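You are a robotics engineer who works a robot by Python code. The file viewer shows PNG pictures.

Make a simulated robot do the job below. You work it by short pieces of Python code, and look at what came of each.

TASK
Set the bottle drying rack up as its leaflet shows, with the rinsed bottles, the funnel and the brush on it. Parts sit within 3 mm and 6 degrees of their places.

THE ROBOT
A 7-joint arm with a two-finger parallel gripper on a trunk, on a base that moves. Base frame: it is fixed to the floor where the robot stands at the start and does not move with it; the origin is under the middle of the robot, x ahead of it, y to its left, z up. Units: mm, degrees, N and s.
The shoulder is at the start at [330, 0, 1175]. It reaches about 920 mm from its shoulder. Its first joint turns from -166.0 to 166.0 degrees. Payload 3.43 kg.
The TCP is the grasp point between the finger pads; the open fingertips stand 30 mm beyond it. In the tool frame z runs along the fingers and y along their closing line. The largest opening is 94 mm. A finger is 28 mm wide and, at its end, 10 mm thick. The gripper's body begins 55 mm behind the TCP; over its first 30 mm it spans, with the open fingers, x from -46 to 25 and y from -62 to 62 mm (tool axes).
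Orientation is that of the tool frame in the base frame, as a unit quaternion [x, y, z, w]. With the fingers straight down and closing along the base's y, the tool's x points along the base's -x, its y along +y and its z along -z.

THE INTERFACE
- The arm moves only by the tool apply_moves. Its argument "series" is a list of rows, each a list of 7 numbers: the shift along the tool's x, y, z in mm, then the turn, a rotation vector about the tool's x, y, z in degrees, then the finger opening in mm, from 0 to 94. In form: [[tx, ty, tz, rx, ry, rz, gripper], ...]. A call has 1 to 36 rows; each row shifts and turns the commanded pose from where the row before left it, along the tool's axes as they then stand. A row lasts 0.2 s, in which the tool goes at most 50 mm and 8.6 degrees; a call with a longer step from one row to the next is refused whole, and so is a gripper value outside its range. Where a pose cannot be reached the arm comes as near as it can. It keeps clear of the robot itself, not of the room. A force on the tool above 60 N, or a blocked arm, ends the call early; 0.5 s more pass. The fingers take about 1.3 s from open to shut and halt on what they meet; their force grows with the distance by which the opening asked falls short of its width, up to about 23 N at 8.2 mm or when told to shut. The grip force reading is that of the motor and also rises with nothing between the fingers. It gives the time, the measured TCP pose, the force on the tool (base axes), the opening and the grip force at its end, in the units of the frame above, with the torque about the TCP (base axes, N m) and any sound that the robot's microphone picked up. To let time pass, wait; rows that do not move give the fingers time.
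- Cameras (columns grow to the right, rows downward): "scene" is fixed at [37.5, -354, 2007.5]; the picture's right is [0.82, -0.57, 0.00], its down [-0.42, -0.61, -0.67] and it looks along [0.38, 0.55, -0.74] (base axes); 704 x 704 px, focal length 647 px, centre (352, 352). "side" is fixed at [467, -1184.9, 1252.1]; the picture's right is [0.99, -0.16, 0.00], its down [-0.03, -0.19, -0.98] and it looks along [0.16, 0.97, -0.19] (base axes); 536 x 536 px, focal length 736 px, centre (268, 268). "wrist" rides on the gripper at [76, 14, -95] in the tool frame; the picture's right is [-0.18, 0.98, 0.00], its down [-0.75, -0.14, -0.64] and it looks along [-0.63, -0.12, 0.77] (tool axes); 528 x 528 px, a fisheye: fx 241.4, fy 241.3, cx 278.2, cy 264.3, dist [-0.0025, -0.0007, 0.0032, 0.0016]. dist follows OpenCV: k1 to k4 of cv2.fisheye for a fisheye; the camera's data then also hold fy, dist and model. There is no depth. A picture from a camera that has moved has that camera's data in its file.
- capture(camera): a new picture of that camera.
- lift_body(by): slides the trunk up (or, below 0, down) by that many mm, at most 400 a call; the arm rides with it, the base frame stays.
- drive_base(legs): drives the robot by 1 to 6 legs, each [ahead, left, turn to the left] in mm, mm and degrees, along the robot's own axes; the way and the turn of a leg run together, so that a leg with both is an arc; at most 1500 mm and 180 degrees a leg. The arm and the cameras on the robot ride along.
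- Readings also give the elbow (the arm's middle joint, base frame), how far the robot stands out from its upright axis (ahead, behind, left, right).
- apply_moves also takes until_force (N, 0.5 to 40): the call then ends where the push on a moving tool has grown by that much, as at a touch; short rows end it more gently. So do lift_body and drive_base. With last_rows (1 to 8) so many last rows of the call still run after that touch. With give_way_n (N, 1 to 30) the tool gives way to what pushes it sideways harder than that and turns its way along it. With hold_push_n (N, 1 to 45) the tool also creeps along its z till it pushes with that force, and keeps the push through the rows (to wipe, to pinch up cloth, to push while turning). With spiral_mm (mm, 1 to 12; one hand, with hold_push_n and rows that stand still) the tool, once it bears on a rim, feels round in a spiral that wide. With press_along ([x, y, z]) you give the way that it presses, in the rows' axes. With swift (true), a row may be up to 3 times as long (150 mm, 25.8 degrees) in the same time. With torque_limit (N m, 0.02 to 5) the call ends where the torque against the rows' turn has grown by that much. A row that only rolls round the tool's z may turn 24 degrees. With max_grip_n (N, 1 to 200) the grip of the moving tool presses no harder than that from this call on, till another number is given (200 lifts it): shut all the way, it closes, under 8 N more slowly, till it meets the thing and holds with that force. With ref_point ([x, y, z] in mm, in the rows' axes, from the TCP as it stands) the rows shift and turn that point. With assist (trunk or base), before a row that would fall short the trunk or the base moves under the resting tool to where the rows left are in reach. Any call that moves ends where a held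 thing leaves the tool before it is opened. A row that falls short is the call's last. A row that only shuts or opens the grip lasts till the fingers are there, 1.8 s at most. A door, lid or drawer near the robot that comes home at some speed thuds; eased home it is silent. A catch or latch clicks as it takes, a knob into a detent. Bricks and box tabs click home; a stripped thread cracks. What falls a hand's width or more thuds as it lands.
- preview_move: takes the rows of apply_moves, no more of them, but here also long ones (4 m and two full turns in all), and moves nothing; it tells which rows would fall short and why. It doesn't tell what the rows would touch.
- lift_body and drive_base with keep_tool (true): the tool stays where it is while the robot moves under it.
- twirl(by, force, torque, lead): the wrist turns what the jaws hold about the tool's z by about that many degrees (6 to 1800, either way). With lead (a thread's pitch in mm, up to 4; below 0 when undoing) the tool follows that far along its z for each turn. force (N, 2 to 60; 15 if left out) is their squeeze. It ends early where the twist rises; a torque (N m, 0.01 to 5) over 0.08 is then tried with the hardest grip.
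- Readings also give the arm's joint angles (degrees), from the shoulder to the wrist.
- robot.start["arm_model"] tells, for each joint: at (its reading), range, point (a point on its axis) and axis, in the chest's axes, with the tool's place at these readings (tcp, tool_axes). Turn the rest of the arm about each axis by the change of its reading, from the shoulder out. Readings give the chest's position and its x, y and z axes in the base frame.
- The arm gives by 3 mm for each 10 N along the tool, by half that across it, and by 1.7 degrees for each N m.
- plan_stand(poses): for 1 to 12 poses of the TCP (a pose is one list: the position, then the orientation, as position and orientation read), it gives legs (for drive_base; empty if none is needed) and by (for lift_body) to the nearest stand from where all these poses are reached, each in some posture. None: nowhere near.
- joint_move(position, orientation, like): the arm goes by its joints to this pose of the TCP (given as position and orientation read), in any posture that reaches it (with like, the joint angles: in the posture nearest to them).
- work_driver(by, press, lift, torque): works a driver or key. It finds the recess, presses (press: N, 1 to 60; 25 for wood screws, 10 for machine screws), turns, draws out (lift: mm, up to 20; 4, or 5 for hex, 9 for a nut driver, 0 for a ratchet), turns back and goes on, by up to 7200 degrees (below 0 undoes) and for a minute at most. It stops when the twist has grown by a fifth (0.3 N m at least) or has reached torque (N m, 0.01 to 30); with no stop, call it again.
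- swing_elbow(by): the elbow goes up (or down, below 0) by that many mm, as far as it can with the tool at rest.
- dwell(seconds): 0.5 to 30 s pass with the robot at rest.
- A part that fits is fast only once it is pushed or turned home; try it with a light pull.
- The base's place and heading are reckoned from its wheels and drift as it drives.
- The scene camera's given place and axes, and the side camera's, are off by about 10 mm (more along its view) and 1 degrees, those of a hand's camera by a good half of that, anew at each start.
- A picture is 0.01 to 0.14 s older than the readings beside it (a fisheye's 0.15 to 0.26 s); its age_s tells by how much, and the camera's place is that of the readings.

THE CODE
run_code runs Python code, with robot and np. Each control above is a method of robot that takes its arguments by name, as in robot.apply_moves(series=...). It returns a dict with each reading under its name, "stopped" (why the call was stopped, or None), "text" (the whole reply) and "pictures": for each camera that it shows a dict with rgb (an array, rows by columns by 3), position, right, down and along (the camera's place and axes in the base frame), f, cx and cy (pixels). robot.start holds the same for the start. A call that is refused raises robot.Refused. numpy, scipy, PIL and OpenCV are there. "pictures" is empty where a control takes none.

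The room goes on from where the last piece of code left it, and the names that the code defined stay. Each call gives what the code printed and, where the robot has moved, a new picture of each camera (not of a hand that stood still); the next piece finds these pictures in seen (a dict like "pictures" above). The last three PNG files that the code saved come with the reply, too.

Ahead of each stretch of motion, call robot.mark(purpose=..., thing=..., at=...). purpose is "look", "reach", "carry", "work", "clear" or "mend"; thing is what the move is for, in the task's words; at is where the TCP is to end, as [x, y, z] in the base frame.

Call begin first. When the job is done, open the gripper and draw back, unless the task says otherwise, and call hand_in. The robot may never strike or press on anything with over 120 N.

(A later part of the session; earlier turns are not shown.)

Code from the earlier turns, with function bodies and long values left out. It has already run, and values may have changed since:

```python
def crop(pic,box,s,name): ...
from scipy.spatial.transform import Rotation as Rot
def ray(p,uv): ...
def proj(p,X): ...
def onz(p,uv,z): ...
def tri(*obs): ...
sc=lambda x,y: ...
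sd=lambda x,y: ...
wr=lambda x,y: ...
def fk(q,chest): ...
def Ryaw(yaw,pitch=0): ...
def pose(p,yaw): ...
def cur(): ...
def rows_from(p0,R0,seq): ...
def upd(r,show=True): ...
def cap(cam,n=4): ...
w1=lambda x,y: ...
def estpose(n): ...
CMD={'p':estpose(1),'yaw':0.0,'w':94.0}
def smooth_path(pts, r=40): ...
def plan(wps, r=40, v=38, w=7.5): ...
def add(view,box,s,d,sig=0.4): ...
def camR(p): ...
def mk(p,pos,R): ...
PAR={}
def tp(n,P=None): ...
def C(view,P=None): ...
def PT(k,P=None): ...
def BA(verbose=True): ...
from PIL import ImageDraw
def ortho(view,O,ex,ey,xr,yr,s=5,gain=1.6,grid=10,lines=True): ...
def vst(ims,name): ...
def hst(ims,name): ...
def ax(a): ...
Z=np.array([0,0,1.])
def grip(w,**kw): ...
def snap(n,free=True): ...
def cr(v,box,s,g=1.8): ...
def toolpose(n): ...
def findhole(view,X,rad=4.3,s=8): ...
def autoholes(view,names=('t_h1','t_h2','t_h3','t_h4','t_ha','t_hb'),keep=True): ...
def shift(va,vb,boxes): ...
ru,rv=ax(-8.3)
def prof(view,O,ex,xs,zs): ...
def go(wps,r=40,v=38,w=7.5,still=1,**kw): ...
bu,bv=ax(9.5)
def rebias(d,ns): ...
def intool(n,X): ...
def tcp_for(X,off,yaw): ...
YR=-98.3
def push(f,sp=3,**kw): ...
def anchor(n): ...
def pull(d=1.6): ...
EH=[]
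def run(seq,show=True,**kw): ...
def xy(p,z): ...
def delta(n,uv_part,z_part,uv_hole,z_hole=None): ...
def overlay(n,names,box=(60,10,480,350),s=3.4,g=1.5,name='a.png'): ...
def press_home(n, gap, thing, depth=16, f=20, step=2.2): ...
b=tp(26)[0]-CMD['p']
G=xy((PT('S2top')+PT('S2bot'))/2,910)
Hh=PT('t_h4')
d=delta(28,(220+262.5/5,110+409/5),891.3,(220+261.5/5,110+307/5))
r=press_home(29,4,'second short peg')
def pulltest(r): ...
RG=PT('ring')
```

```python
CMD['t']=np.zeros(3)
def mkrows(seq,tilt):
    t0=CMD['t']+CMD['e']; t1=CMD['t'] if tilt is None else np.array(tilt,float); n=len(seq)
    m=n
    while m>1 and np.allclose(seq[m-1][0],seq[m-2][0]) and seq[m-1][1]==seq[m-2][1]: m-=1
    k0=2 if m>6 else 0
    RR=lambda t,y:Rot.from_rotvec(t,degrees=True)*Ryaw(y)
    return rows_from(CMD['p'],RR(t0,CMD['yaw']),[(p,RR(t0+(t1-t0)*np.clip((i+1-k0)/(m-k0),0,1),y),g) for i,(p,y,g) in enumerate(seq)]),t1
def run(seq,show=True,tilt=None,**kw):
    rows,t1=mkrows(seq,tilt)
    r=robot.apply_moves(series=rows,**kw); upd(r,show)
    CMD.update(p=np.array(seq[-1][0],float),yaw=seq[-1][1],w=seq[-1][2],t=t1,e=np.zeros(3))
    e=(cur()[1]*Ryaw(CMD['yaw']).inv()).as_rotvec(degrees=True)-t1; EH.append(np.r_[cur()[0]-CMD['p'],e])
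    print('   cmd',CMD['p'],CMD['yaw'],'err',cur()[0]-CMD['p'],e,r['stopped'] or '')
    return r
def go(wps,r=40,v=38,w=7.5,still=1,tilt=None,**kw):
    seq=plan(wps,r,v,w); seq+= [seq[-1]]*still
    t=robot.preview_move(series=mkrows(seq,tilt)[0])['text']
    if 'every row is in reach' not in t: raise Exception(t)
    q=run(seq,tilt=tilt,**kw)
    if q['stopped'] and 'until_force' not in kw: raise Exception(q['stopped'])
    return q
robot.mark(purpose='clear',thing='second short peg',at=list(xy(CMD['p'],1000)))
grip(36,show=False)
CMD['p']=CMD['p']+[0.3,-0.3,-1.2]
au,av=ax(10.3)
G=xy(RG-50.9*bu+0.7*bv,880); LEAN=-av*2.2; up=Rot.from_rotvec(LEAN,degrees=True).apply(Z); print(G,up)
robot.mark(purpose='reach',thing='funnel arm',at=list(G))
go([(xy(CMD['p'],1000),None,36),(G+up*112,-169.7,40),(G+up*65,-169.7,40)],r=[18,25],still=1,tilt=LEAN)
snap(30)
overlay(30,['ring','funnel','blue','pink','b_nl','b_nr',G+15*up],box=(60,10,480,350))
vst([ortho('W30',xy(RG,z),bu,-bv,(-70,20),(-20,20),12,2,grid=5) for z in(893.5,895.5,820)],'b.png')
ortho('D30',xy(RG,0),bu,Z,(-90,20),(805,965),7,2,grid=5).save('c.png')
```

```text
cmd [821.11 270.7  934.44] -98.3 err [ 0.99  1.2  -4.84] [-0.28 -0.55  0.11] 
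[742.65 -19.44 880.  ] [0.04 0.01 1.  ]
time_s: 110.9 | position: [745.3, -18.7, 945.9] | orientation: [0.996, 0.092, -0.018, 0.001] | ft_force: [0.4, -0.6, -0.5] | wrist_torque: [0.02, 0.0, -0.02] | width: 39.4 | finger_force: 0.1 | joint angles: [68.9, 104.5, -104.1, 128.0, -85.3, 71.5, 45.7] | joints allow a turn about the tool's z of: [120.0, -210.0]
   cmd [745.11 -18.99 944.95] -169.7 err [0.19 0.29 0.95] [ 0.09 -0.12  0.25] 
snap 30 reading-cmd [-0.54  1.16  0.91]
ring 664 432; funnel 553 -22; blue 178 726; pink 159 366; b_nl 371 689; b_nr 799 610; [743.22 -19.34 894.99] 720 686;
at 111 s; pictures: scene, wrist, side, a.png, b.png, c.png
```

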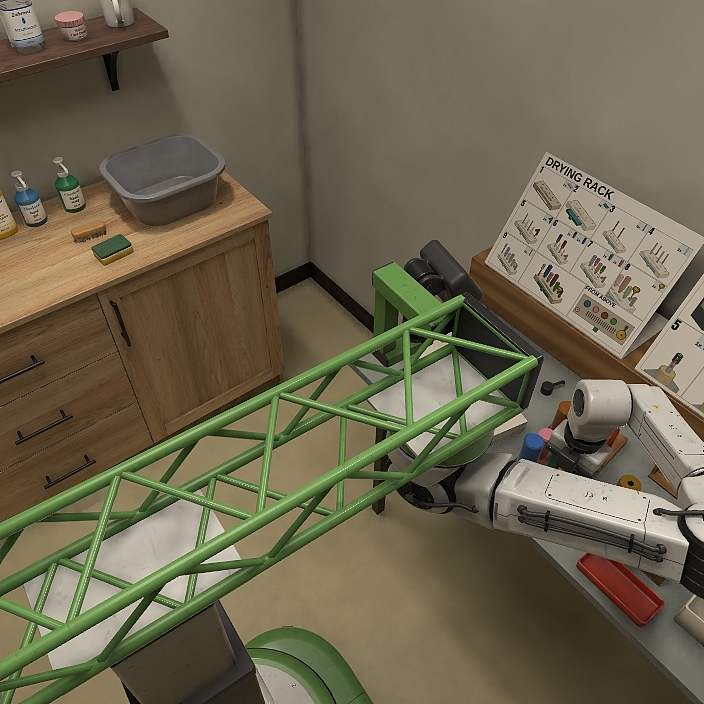

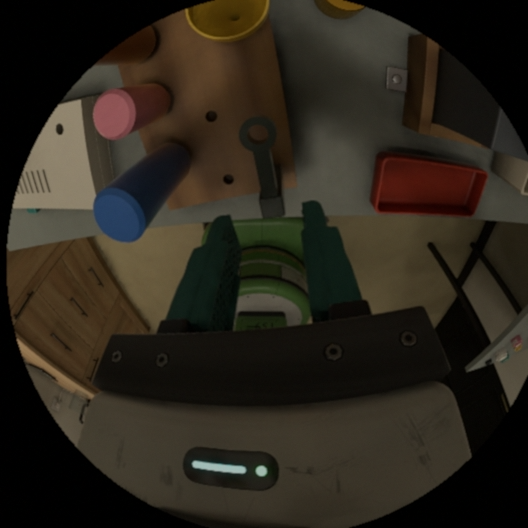

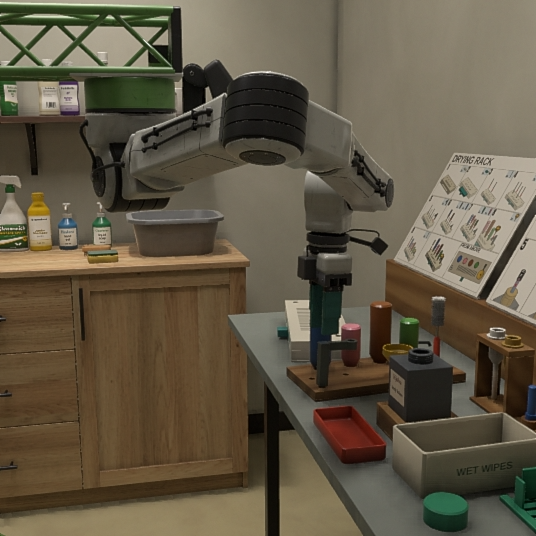

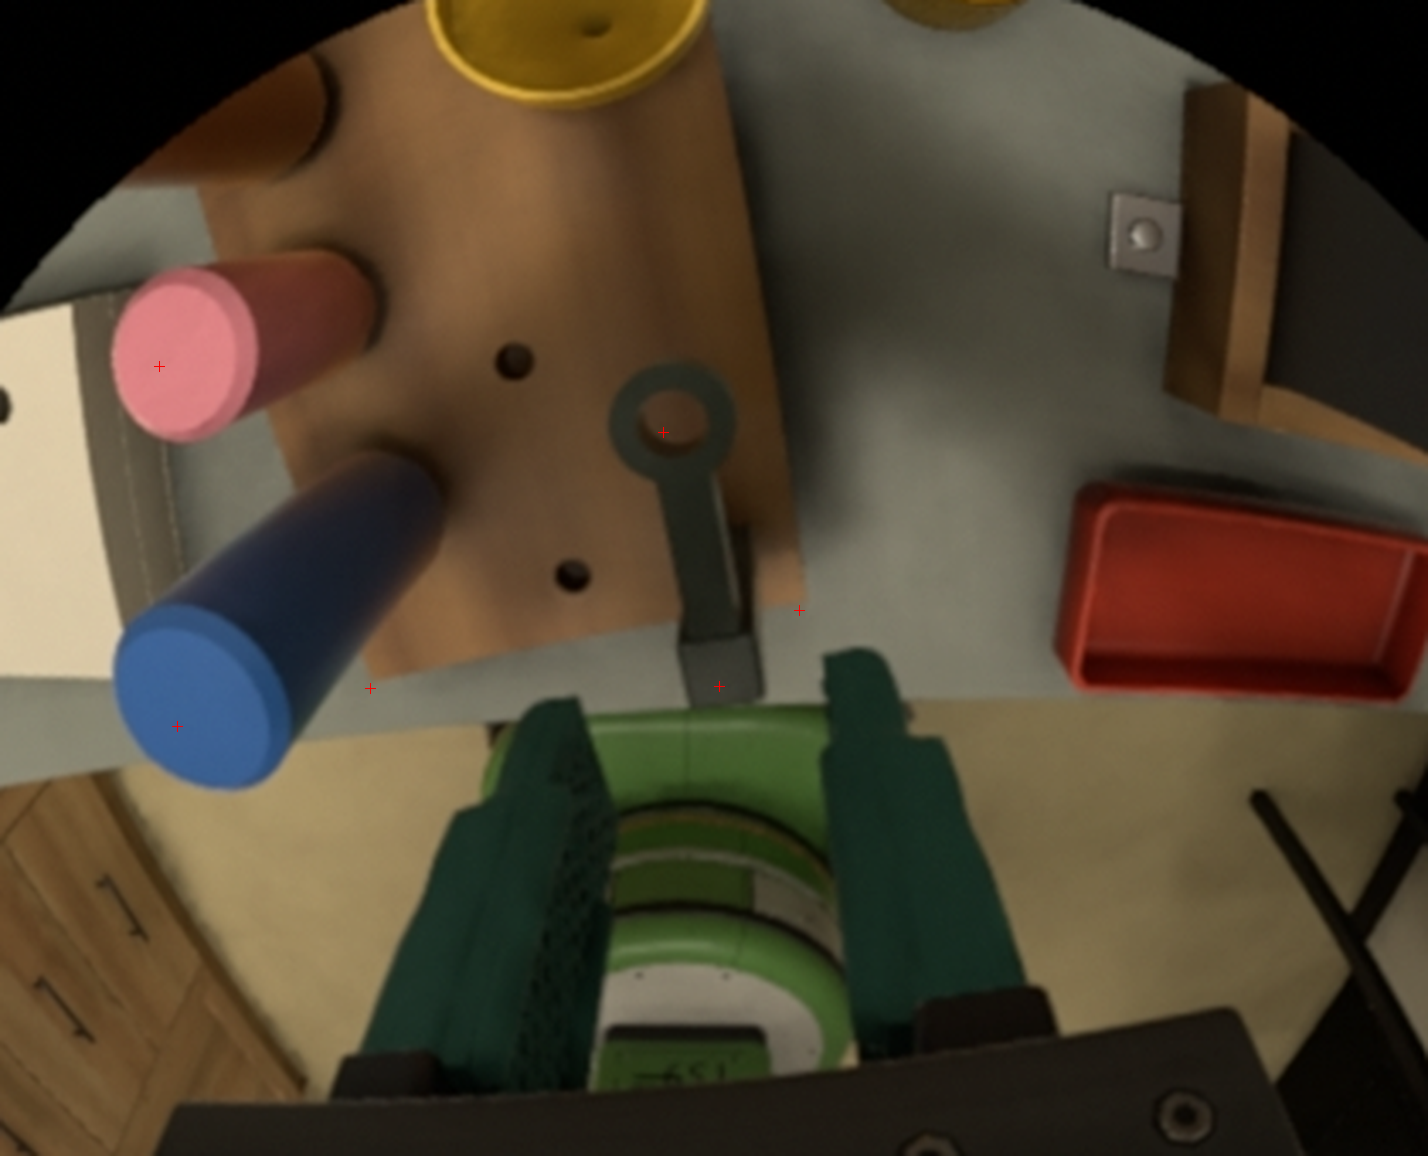

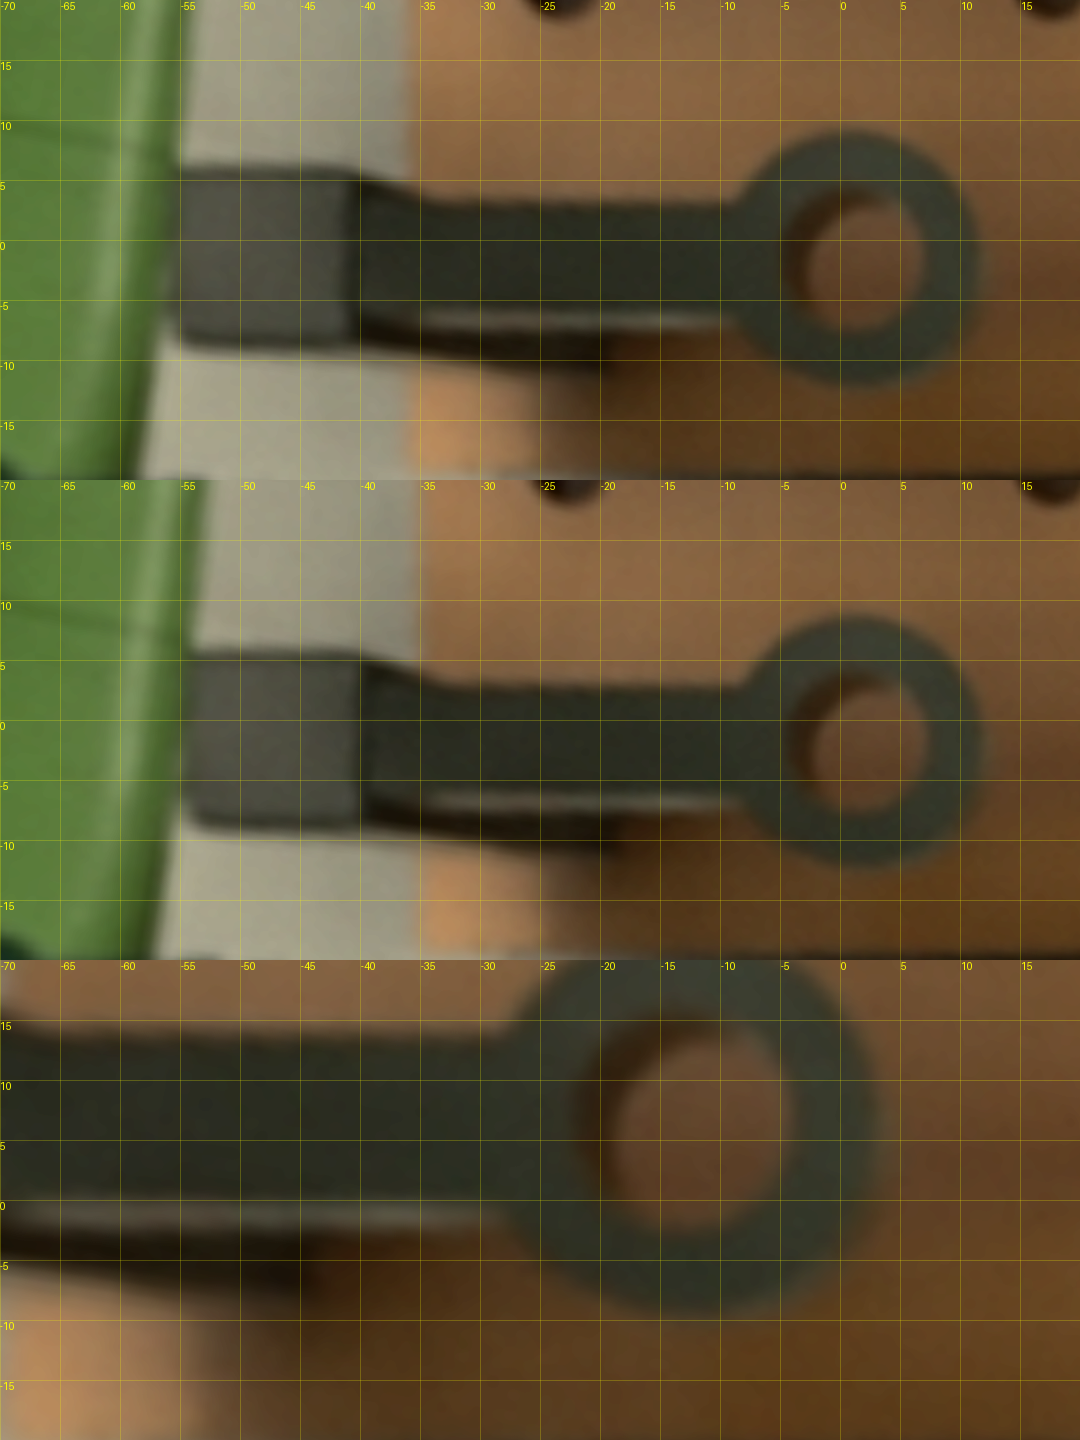

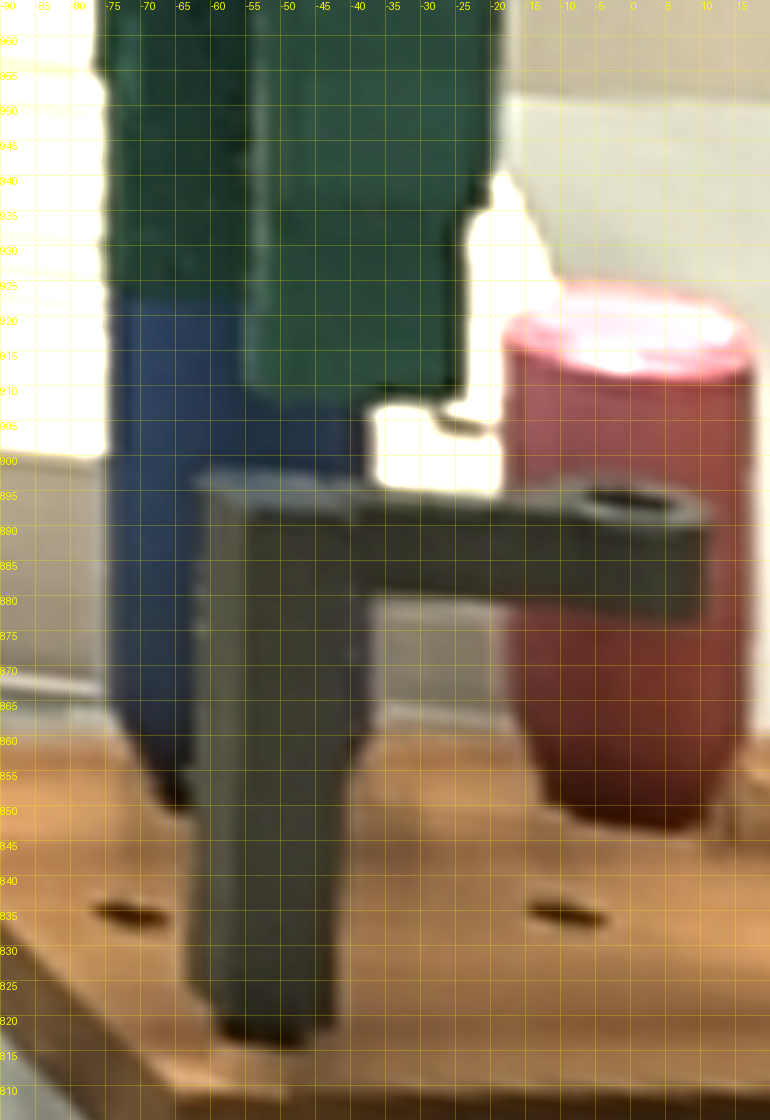

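```python
add('W30',(60,10),3.4,dict(t_br=(72,305,.6),b_nl=(376,681,.6),b_nr=(807,601,.6),ring=(673,421),pink=(172,356,.6),blue=(191,706,.6),post=(721,673),b_o1=(573,576),b_o2=(515,362)))
add('W26',(60,10),3.4,dict(b_o1=(229,659),b_o2=(371,613),b_o4=(942,501),post=(193,893,.6)))
add('W17',(60,10),3.4,dict(b_o1=(165,662),post=(131,853,.6)))
add('W22',(60,10),3.4,dict(b_o4=(1284,491)))
add('S15',(490,375),8,dict(b_o1=(331,959),post=(557,906,.6)))
BA(False); b=tp(30)[0]-CMD['p']; print(PAR['W'],PAR['v30'],b,PT('ring'),PT('post'),intool(30,PT('post')),intool(30,PT('ring')),PAR['zt'],PT('t_ha'))
c=C('W30')
for z in(894,895,896): print(intool(30,onz(c,[60+721/3.4,10+673/3.4],z)))
```

```text
rms px 0.33980647087285376
  big W0 g_fr [-1.26  0.2 ]
  big S0 brushtop [1.29 0.28]
  big W6 t_bl [-1.92  0.84]
  big W11 funnel [-1.28 -0.66]
  big W11 blue [ 0.54 -1.55]
[-3.49  4.27  5.52  0.29 -0.57 -0.44] [-0.62  0.6   2.55  0.08 -0.03 -0.  ] [-1.09  1.25  2.95] [793.05 -10.9  893.35] [743.71 -18.95 894.04] [ 1.42  1.23 53.85] [51.39  2.38 52.72] [842.43] [823.75 190.97 842.43]
[ 1.23  1.09 53.89]
[ 1.74  1.21 52.87]
[ 2.24  1.33 51.86]
at 111 s; pictures: none, as the robot has not moved
```

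```python
Rn=tp(30)[1]
G=CMD['p']+Rn.apply([1.4,1.2,67.5])
go([(G,-170.7,40)],v=28,still=0,show=False)
grip(0); snap(31)
Hh=PT('t_ha')
robot.mark(purpose='carry',thing='funnel arm',at=list(Hh+[0,0,58]))
go([(G+up*55,None,0),((775,20,1032),-130,0),(xy(Hh,1024),-20,0),(xy(Hh,975),-8.3,0),(xy(Hh,938),-8.3,0)],r=[20,30,25,15],v=34,w=8,still=2,tilt=[0,0,0])
snap(32)
hst([cr('W31',(170,50,350,290),4,2.2),cr('W32',(170,50,350,290),4,1.4)],'a.png')
ortho('D32',xy(Hh,0),ru,Z,(-70,25),(835,965),9,1.3,grid=5).save('b.png')
```

```text
cmd [744.28 -20.24 877.44] -170.7 err [-0.58  0.54  2.06] [ 0.01 -0.24  0.46] 
time_s: 113.1 | position: [743.8, -19.9, 879.3] | orientation: [0.997, 0.079, -0.018, 0.002] | ft_force: [-0.2, -1.0, 0.0] | mean force: [-0.19, -0.21, 0.27] | wrist_torque: [-0.07, 0.0, 0.0] | width: 15.6 | finger_force: 22.8 | joint angles: [66.3, 98.2, -112.5, 125.9, -94.9, 68.4, 49.7] | joints allow a turn about the tool's z of: [120.0, -220.0]
   cmd [744.28 -20.24 877.44] -170.7 err [-0.48  0.34  1.86] [-0.   -0.13 -0.24] 
snap 31 reading-cmd [-0.4  1.2  1.5]
time_s: 118.6 | position: [825.1, 191.5, 938.5] | orientation: [0.075, 0.997, 0.001, 0.0] | ft_force: [0.0, 0.2, -0.6] | mean force: [-0.01, -0.31, -0.73] | wrist_torque: [-0.01, 0.0, 0.01] | width: 15.6 | finger_force: 22.4 | joint angles: [32.0, 92.6, -97.3, 108.6, -89.9, 82.1, -94.8] | joints allow a turn about the tool's z of: [260.0, -70.0]
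   cmd [823.75 190.97 938.  ] -8.3 err [1.35 0.53 0.5 ] [ 0.11 -0.01 -0.3 ] 
snap 32 reading-cmd [0.56 1.37 0.08]
at 119 s; pictures: scene, wrist, side, a.png, b.png
```

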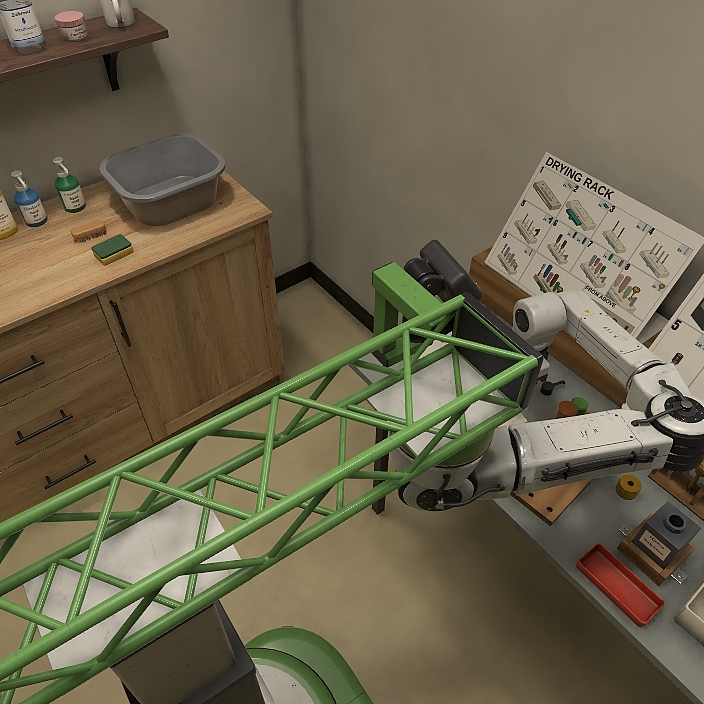

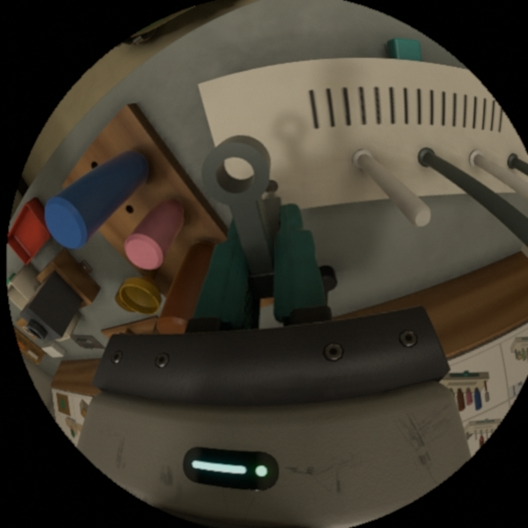

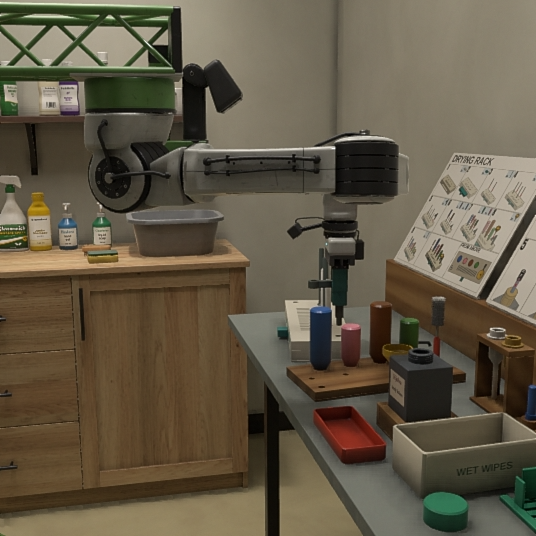

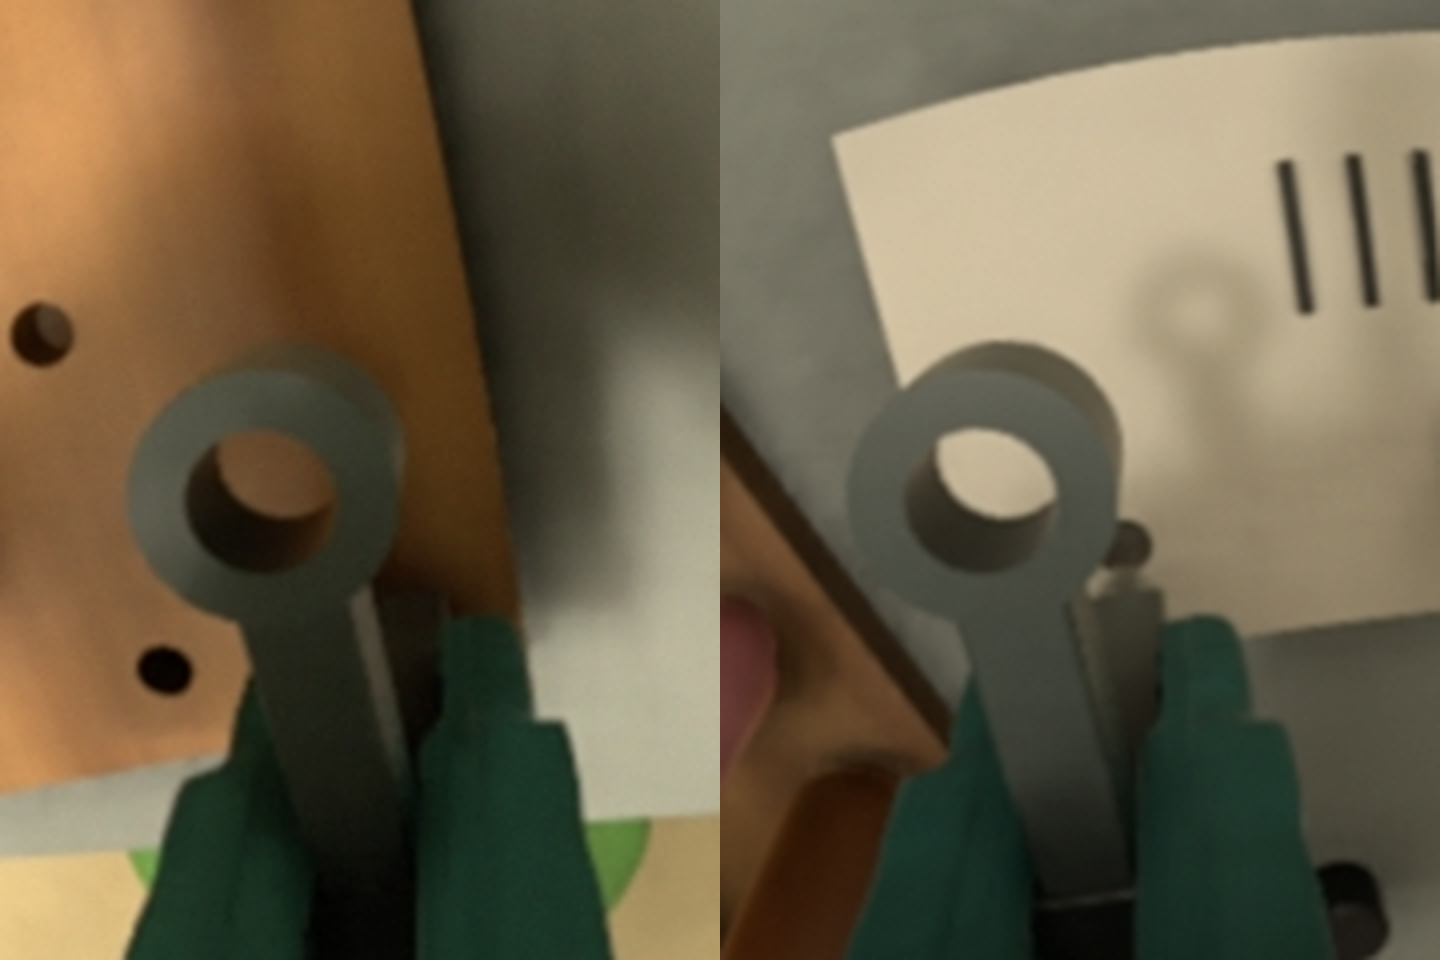

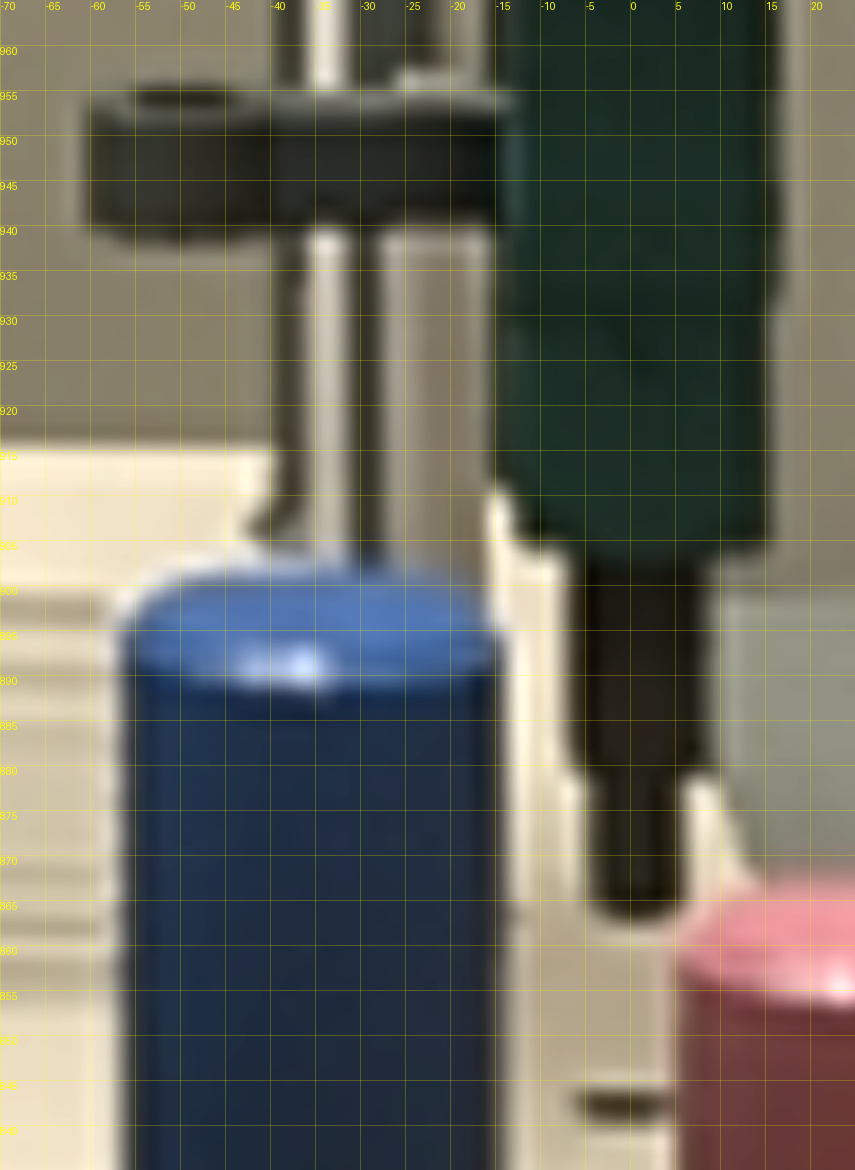

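```python
ZT=PAR['zt'][0]
hst([ortho('W32',xy(Hh,z),rv,ru,(-16,16),(-66,16),12,1.6,grid=2) for z in(ZT,879.5,954)],'a.png')
# leaflet plane from scene+side
cs,cd=C('S0'),C('D0')
TL=tri((cs,np.array([470+385/5,140+58/5])),(cd,np.array([385+550/8,145+60/8])));BL=tri((cs,np.array([470+75/5,140+610/5])),(cd,np.array([385+70/8,145+915/8])));BR=tri((cs,np.array([470+762/5,140+1088/5])),(cd,np.array([385+735/8,145+1222/8])))
print(TL,BL,BR); TL,BL,BR=TL[0],BL[0],BR[0]
lx=(BR-BL)/np.linalg.norm(BR-BL); ly=TL-BL; ly-=lx*(ly@lx); ly/=np.linalg.norm(ly); print(np.linalg.norm(BR-BL))
vst([ortho(v,BL,lx,ly,(-10,420),(-5,100),3.3,g,grid=50,lines=False) for v,g in(('W15',1.6),('W24',1.6),('S0',1.1),('W32',1.6))],'b.png')
```

```text
(array([1203.07,  550.27, 1185.21]), [array([-0.6,  0.6]), array([ 0.6, -0.5])]) (array([1054.57,  543.49,  925.91]), [array([-0.3,  0.3]), array([ 0.3, -0.3])]) (array([1081.39,  125.93,  924.32]), [array([-0.8,  0.6]), array([ 0.9, -0.7])])
418.4308582413924
at 119 s; pictures: a.png, b.png
```

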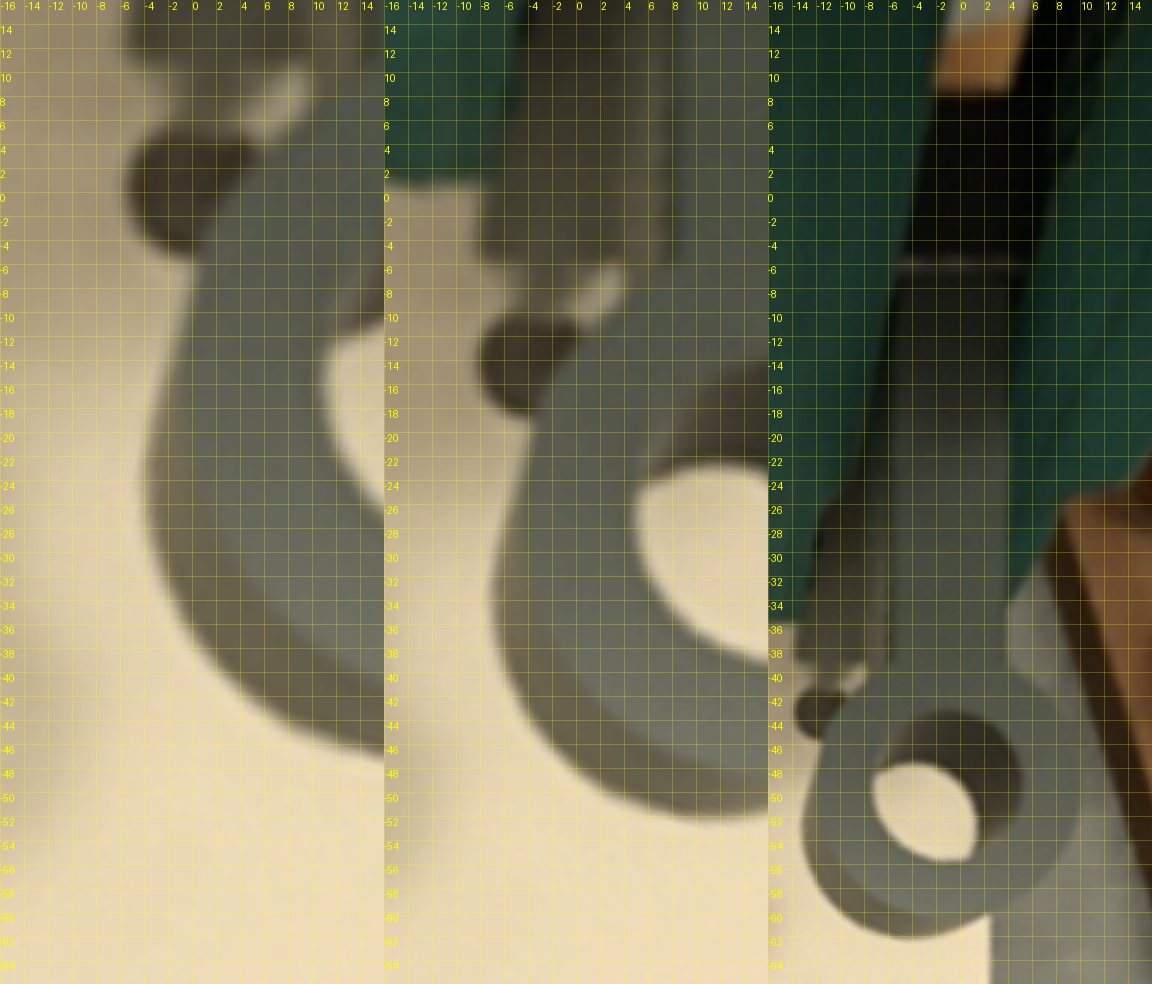

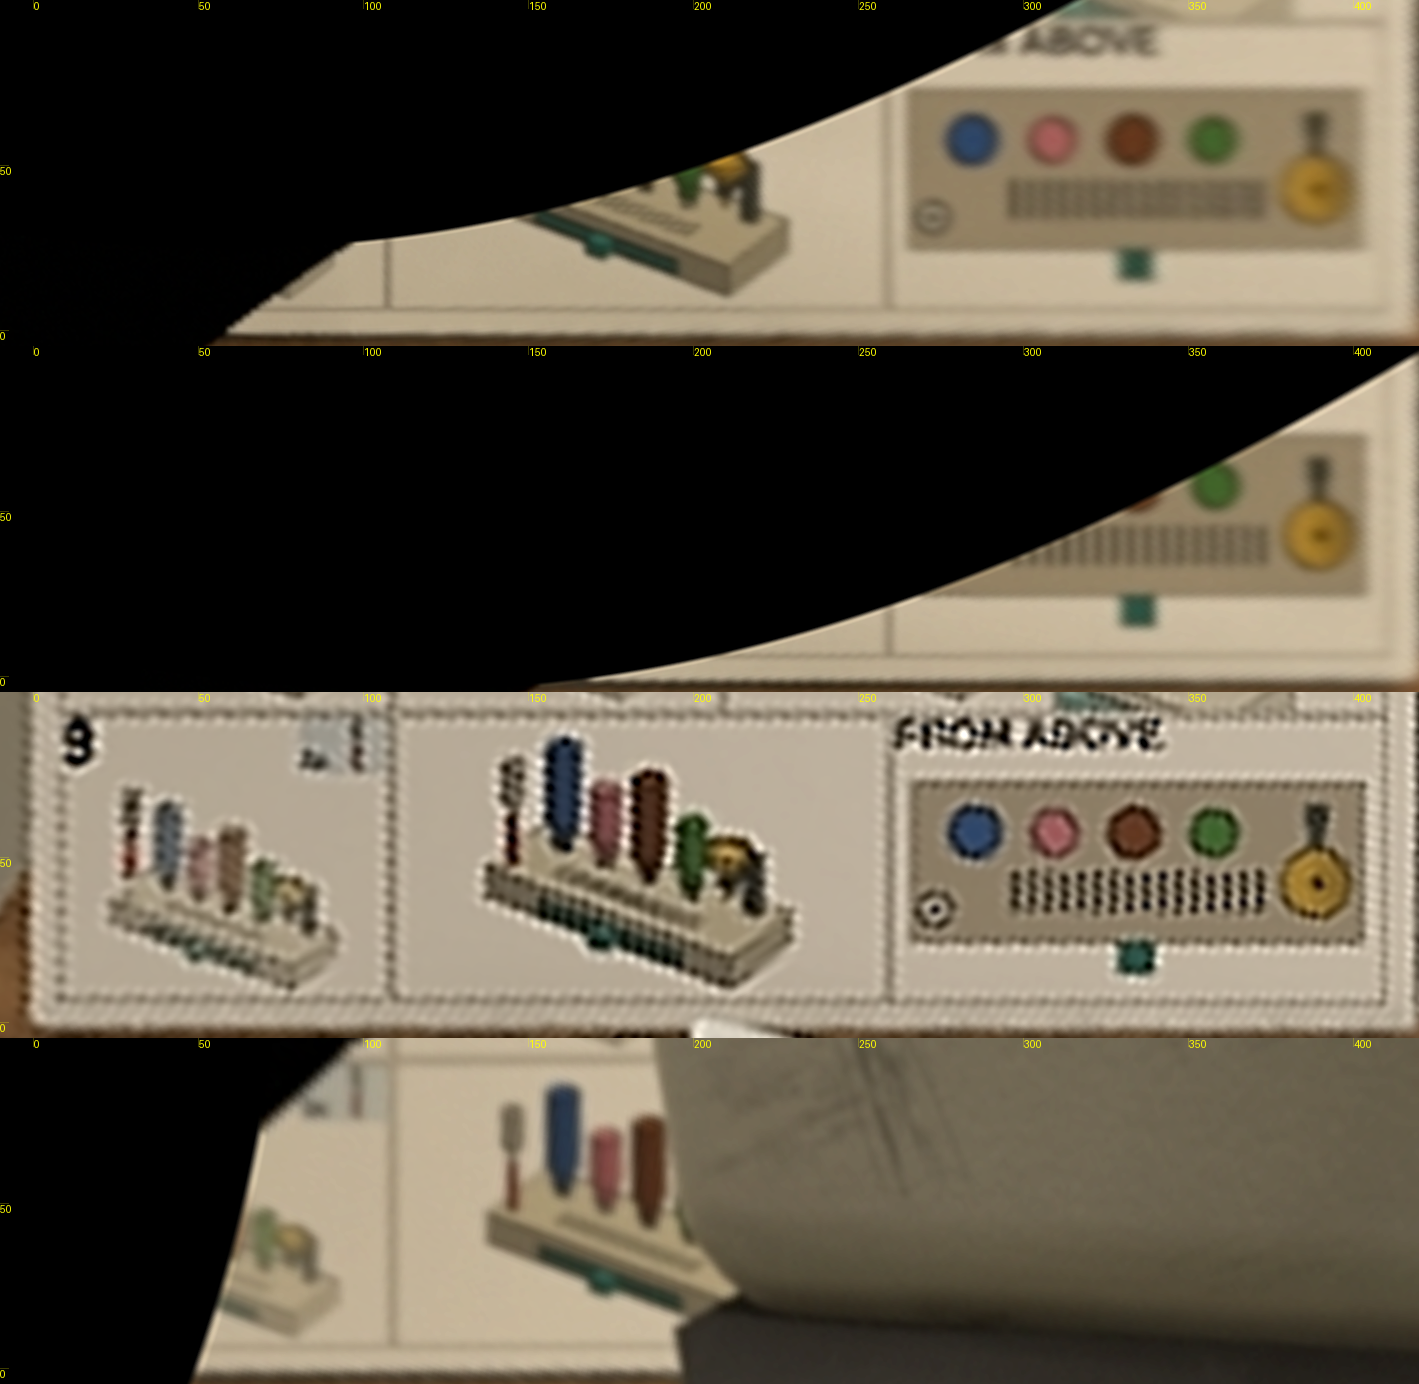

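```python
go([(CMD['p']+0.7*rv-1.2*ru+[0,0,-17],-8.1,0)],v=16,still=0,show=False)
r=press_home(33,4,'funnel arm')
if 'snap' in r['text']: pulltest(r)
hst([cr('W32',(170,50,350,290),4,1.4),cr('W33',(170,50,350,290),4,1.4)],'a.png')
ortho('D33',xy(Hh,0),ru,Z,(-70,25),(825,935),9,1.3,grid=5).save('b.png')
```

```text
cmd [822.46 190.45 921.  ] -8.1 err [0.34 0.75 1.2 ] [ 0.22 -0.13 -0.16] 
time_s: 122.9 | position: [823.9, 191.3, 900.9] | orientation: [0.072, 0.997, 0.0, -0.001] | ft_force: [0.4, 0.2, 1.4] | wrist_torque: [-0.05, 0.06, -0.05] | width: 15.6 | finger_force: 22.9 | joint angles: [31.5, 89.8, -100.9, 107.9, -93.5, 79.7, -95.1] | joints allow a turn about the tool's z of: [270.0, -70.0] | heard: snap | stopped in row 13: the force on the tool changed by as much as was asked; the commanded pose now lies on the row's line, as far along as the tool got
   cmd [822.46 190.45 892.4 ] -8.1 err [1.44 0.85 8.5 ] [ 0.01  0.11 -0.16] stopped in row 13: the force on the tool changed by as much as was asked; the commanded pose now lies on the row's line, as far along as the tool got
snap 33 reading-cmd [0.92 1.67 8.03]
sunk into the hole by 17.537353807168643
time_s: 124.0 | position: [823.5, 191.5, 900.9] | orientation: [0.072, 0.997, -0.001, 0.002] | ft_force: [2.3, -1.1, -5.9] | mean force: [1.54, -1.19, -5.09] | wrist_torque: [-0.06, -0.08, -0.02] | width: 15.6 | finger_force: 22.9 | joint angles: [31.4, 89.9, -101.0, 108.1, -93.8, 79.7, -94.6] | joints allow a turn about the tool's z of: [270.0, -70.0]
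   cmd [822.46 190.45 903.25] -8.1 err [ 1.04  1.05 -2.35] [-0.13 -0.22 -0.16] 
rose by 0.0
at 124 s; pictures: scene, wrist, side, a.png, b.png
```

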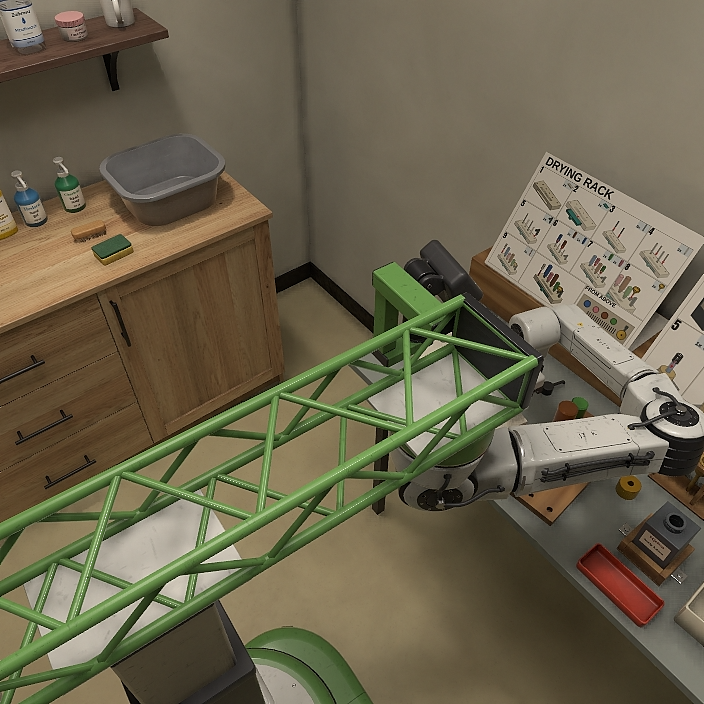

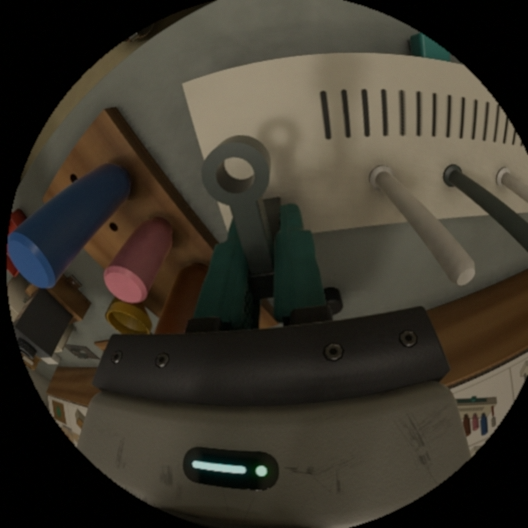

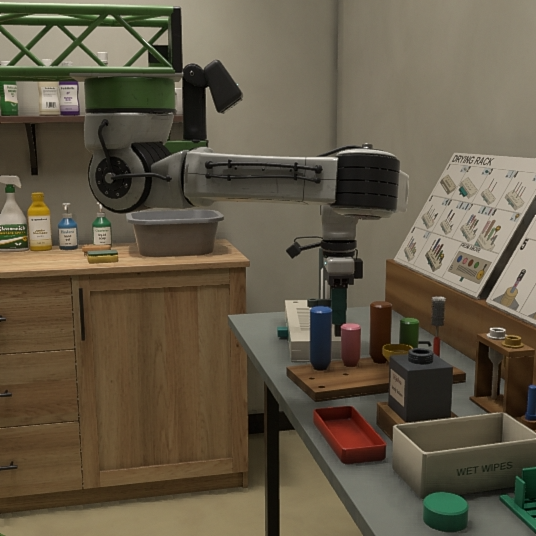

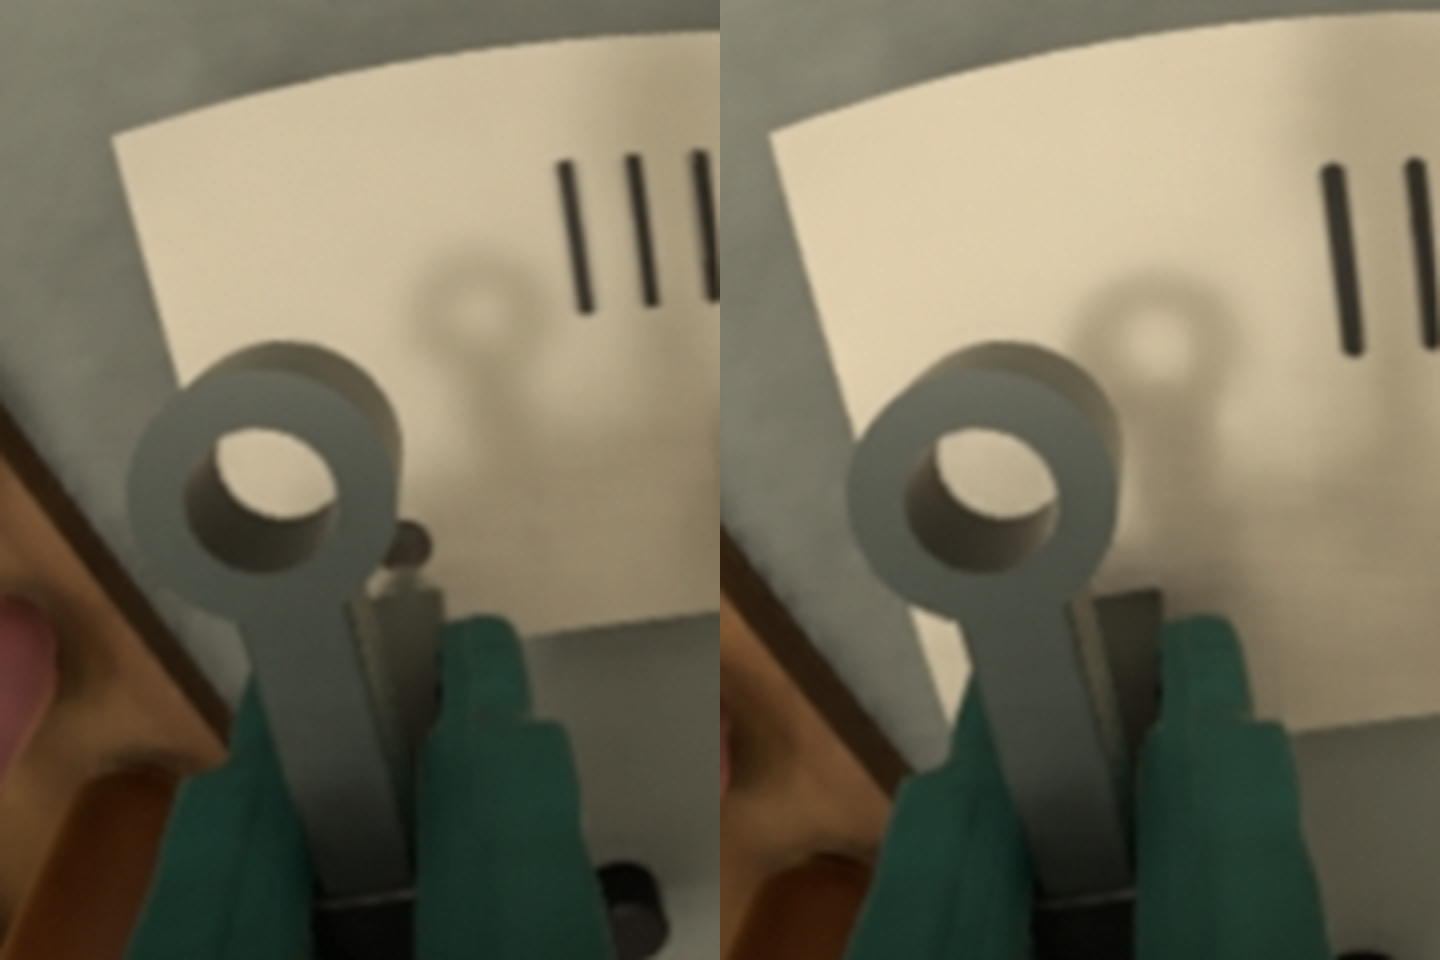

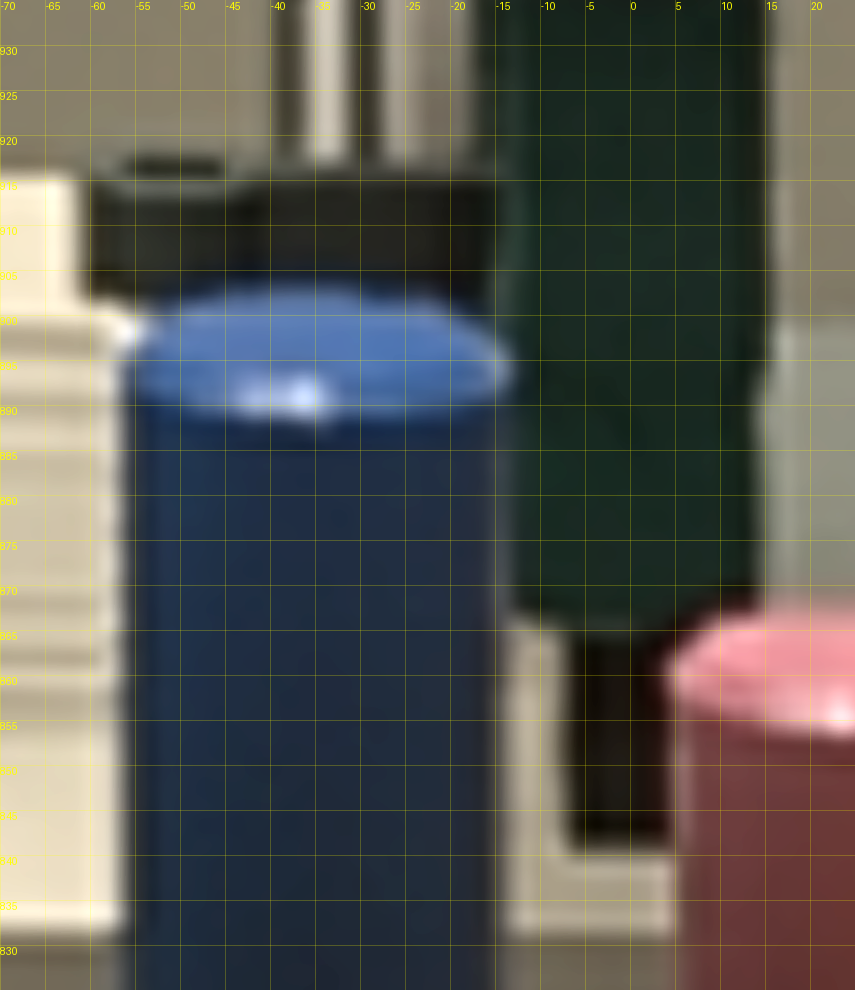

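```python
robot.mark(purpose='clear',thing='funnel arm',at=list(xy(CMD['p'],985)))
grip(42,show=False)
CMD['p']=CMD['p']+[0.7,0.7,0.3]
G=xy(PT('blue'),917); print(PT('blue'),PT('brown'),PT('pink'),PT('green'))
robot.mark(purpose='reach',thing='blue bottle',at=list(G))
go([(xy(CMD['p'],995),None,56),(xy(G,995),5,64),(xy(G,972),5,64)],r=[30,20],still=2)
snap(34)
def circ(im,xr,yr,s,c,rs):
    d=ImageDraw.Draw(im)
    for r in rs: d.ellipse([(c[0]-r-xr[0])*s,(yr[1]-c[1]-r)*s,(c[0]+r-xr[0])*s,(yr[1]-c[1]+r)*s],outline=(255,0,0))
    return im
def topview(v,X,rs,h=26,s=14,g=1.8): return circ(ortho(v,X,[1,0,0],[0,1,0],(-h,h),(-h,h),s,g,grid=5),(-h,h),(-h,h),s,(0,0),rs)
hst([topview(v,PT('blue'),[17.5]) for v in('W34','W22')],'a.png')
def sideview(v,X,zr,h=28,s=8,g=1.8):
    d=np.array(X)-C(v)['position']; d[2]=0; d/=np.linalg.norm(d); e=np.array([d[1],-d[0],0])
    return ortho(v,xy(X,0),e,Z,(-h,h),zr,s,g,grid=5)
hst([sideview('D28',PT(k),(805,940),h=25,s=7.5,g=2.2) for k in('blue','pink','brown','green')],'b.png')
```

```text
cmd [822.46 190.45 903.25] -8.1 err [ 1.44  1.15 -2.65] [-0.24 -0.1  -0.16] 
[760.    74.85 927.  ] [878.81  94.89 927.88] [819.3   85.11 890.73] [937.43 105.16 890.67]
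time_s: 127.9 | position: [758.5, 76.7, 969.2] | orientation: [-0.044, 0.999, 0.0, 0.0] | ft_force: [-0.1, 0.0, 0.2] | mean force: [0.16, -0.05, -0.85] | wrist_torque: [0.02, 0.02, 0.02] | width: 64.0 | finger_force: 0.1 | joint angles: [54.1, 95.6, -93.6, 127.1, -87.7, 83.8, -112.3] | joints allow a turn about the tool's z of: [280.0, -60.0]
   cmd [760.    74.85 972.  ] 5.0 err [-1.5   1.85 -2.8 ] [0.   0.   0.04] 
snap 34 reading-cmd [-1.47  1.21 -2.05]
at 128 s; pictures: scene, wrist, side, a.png, b.png
```

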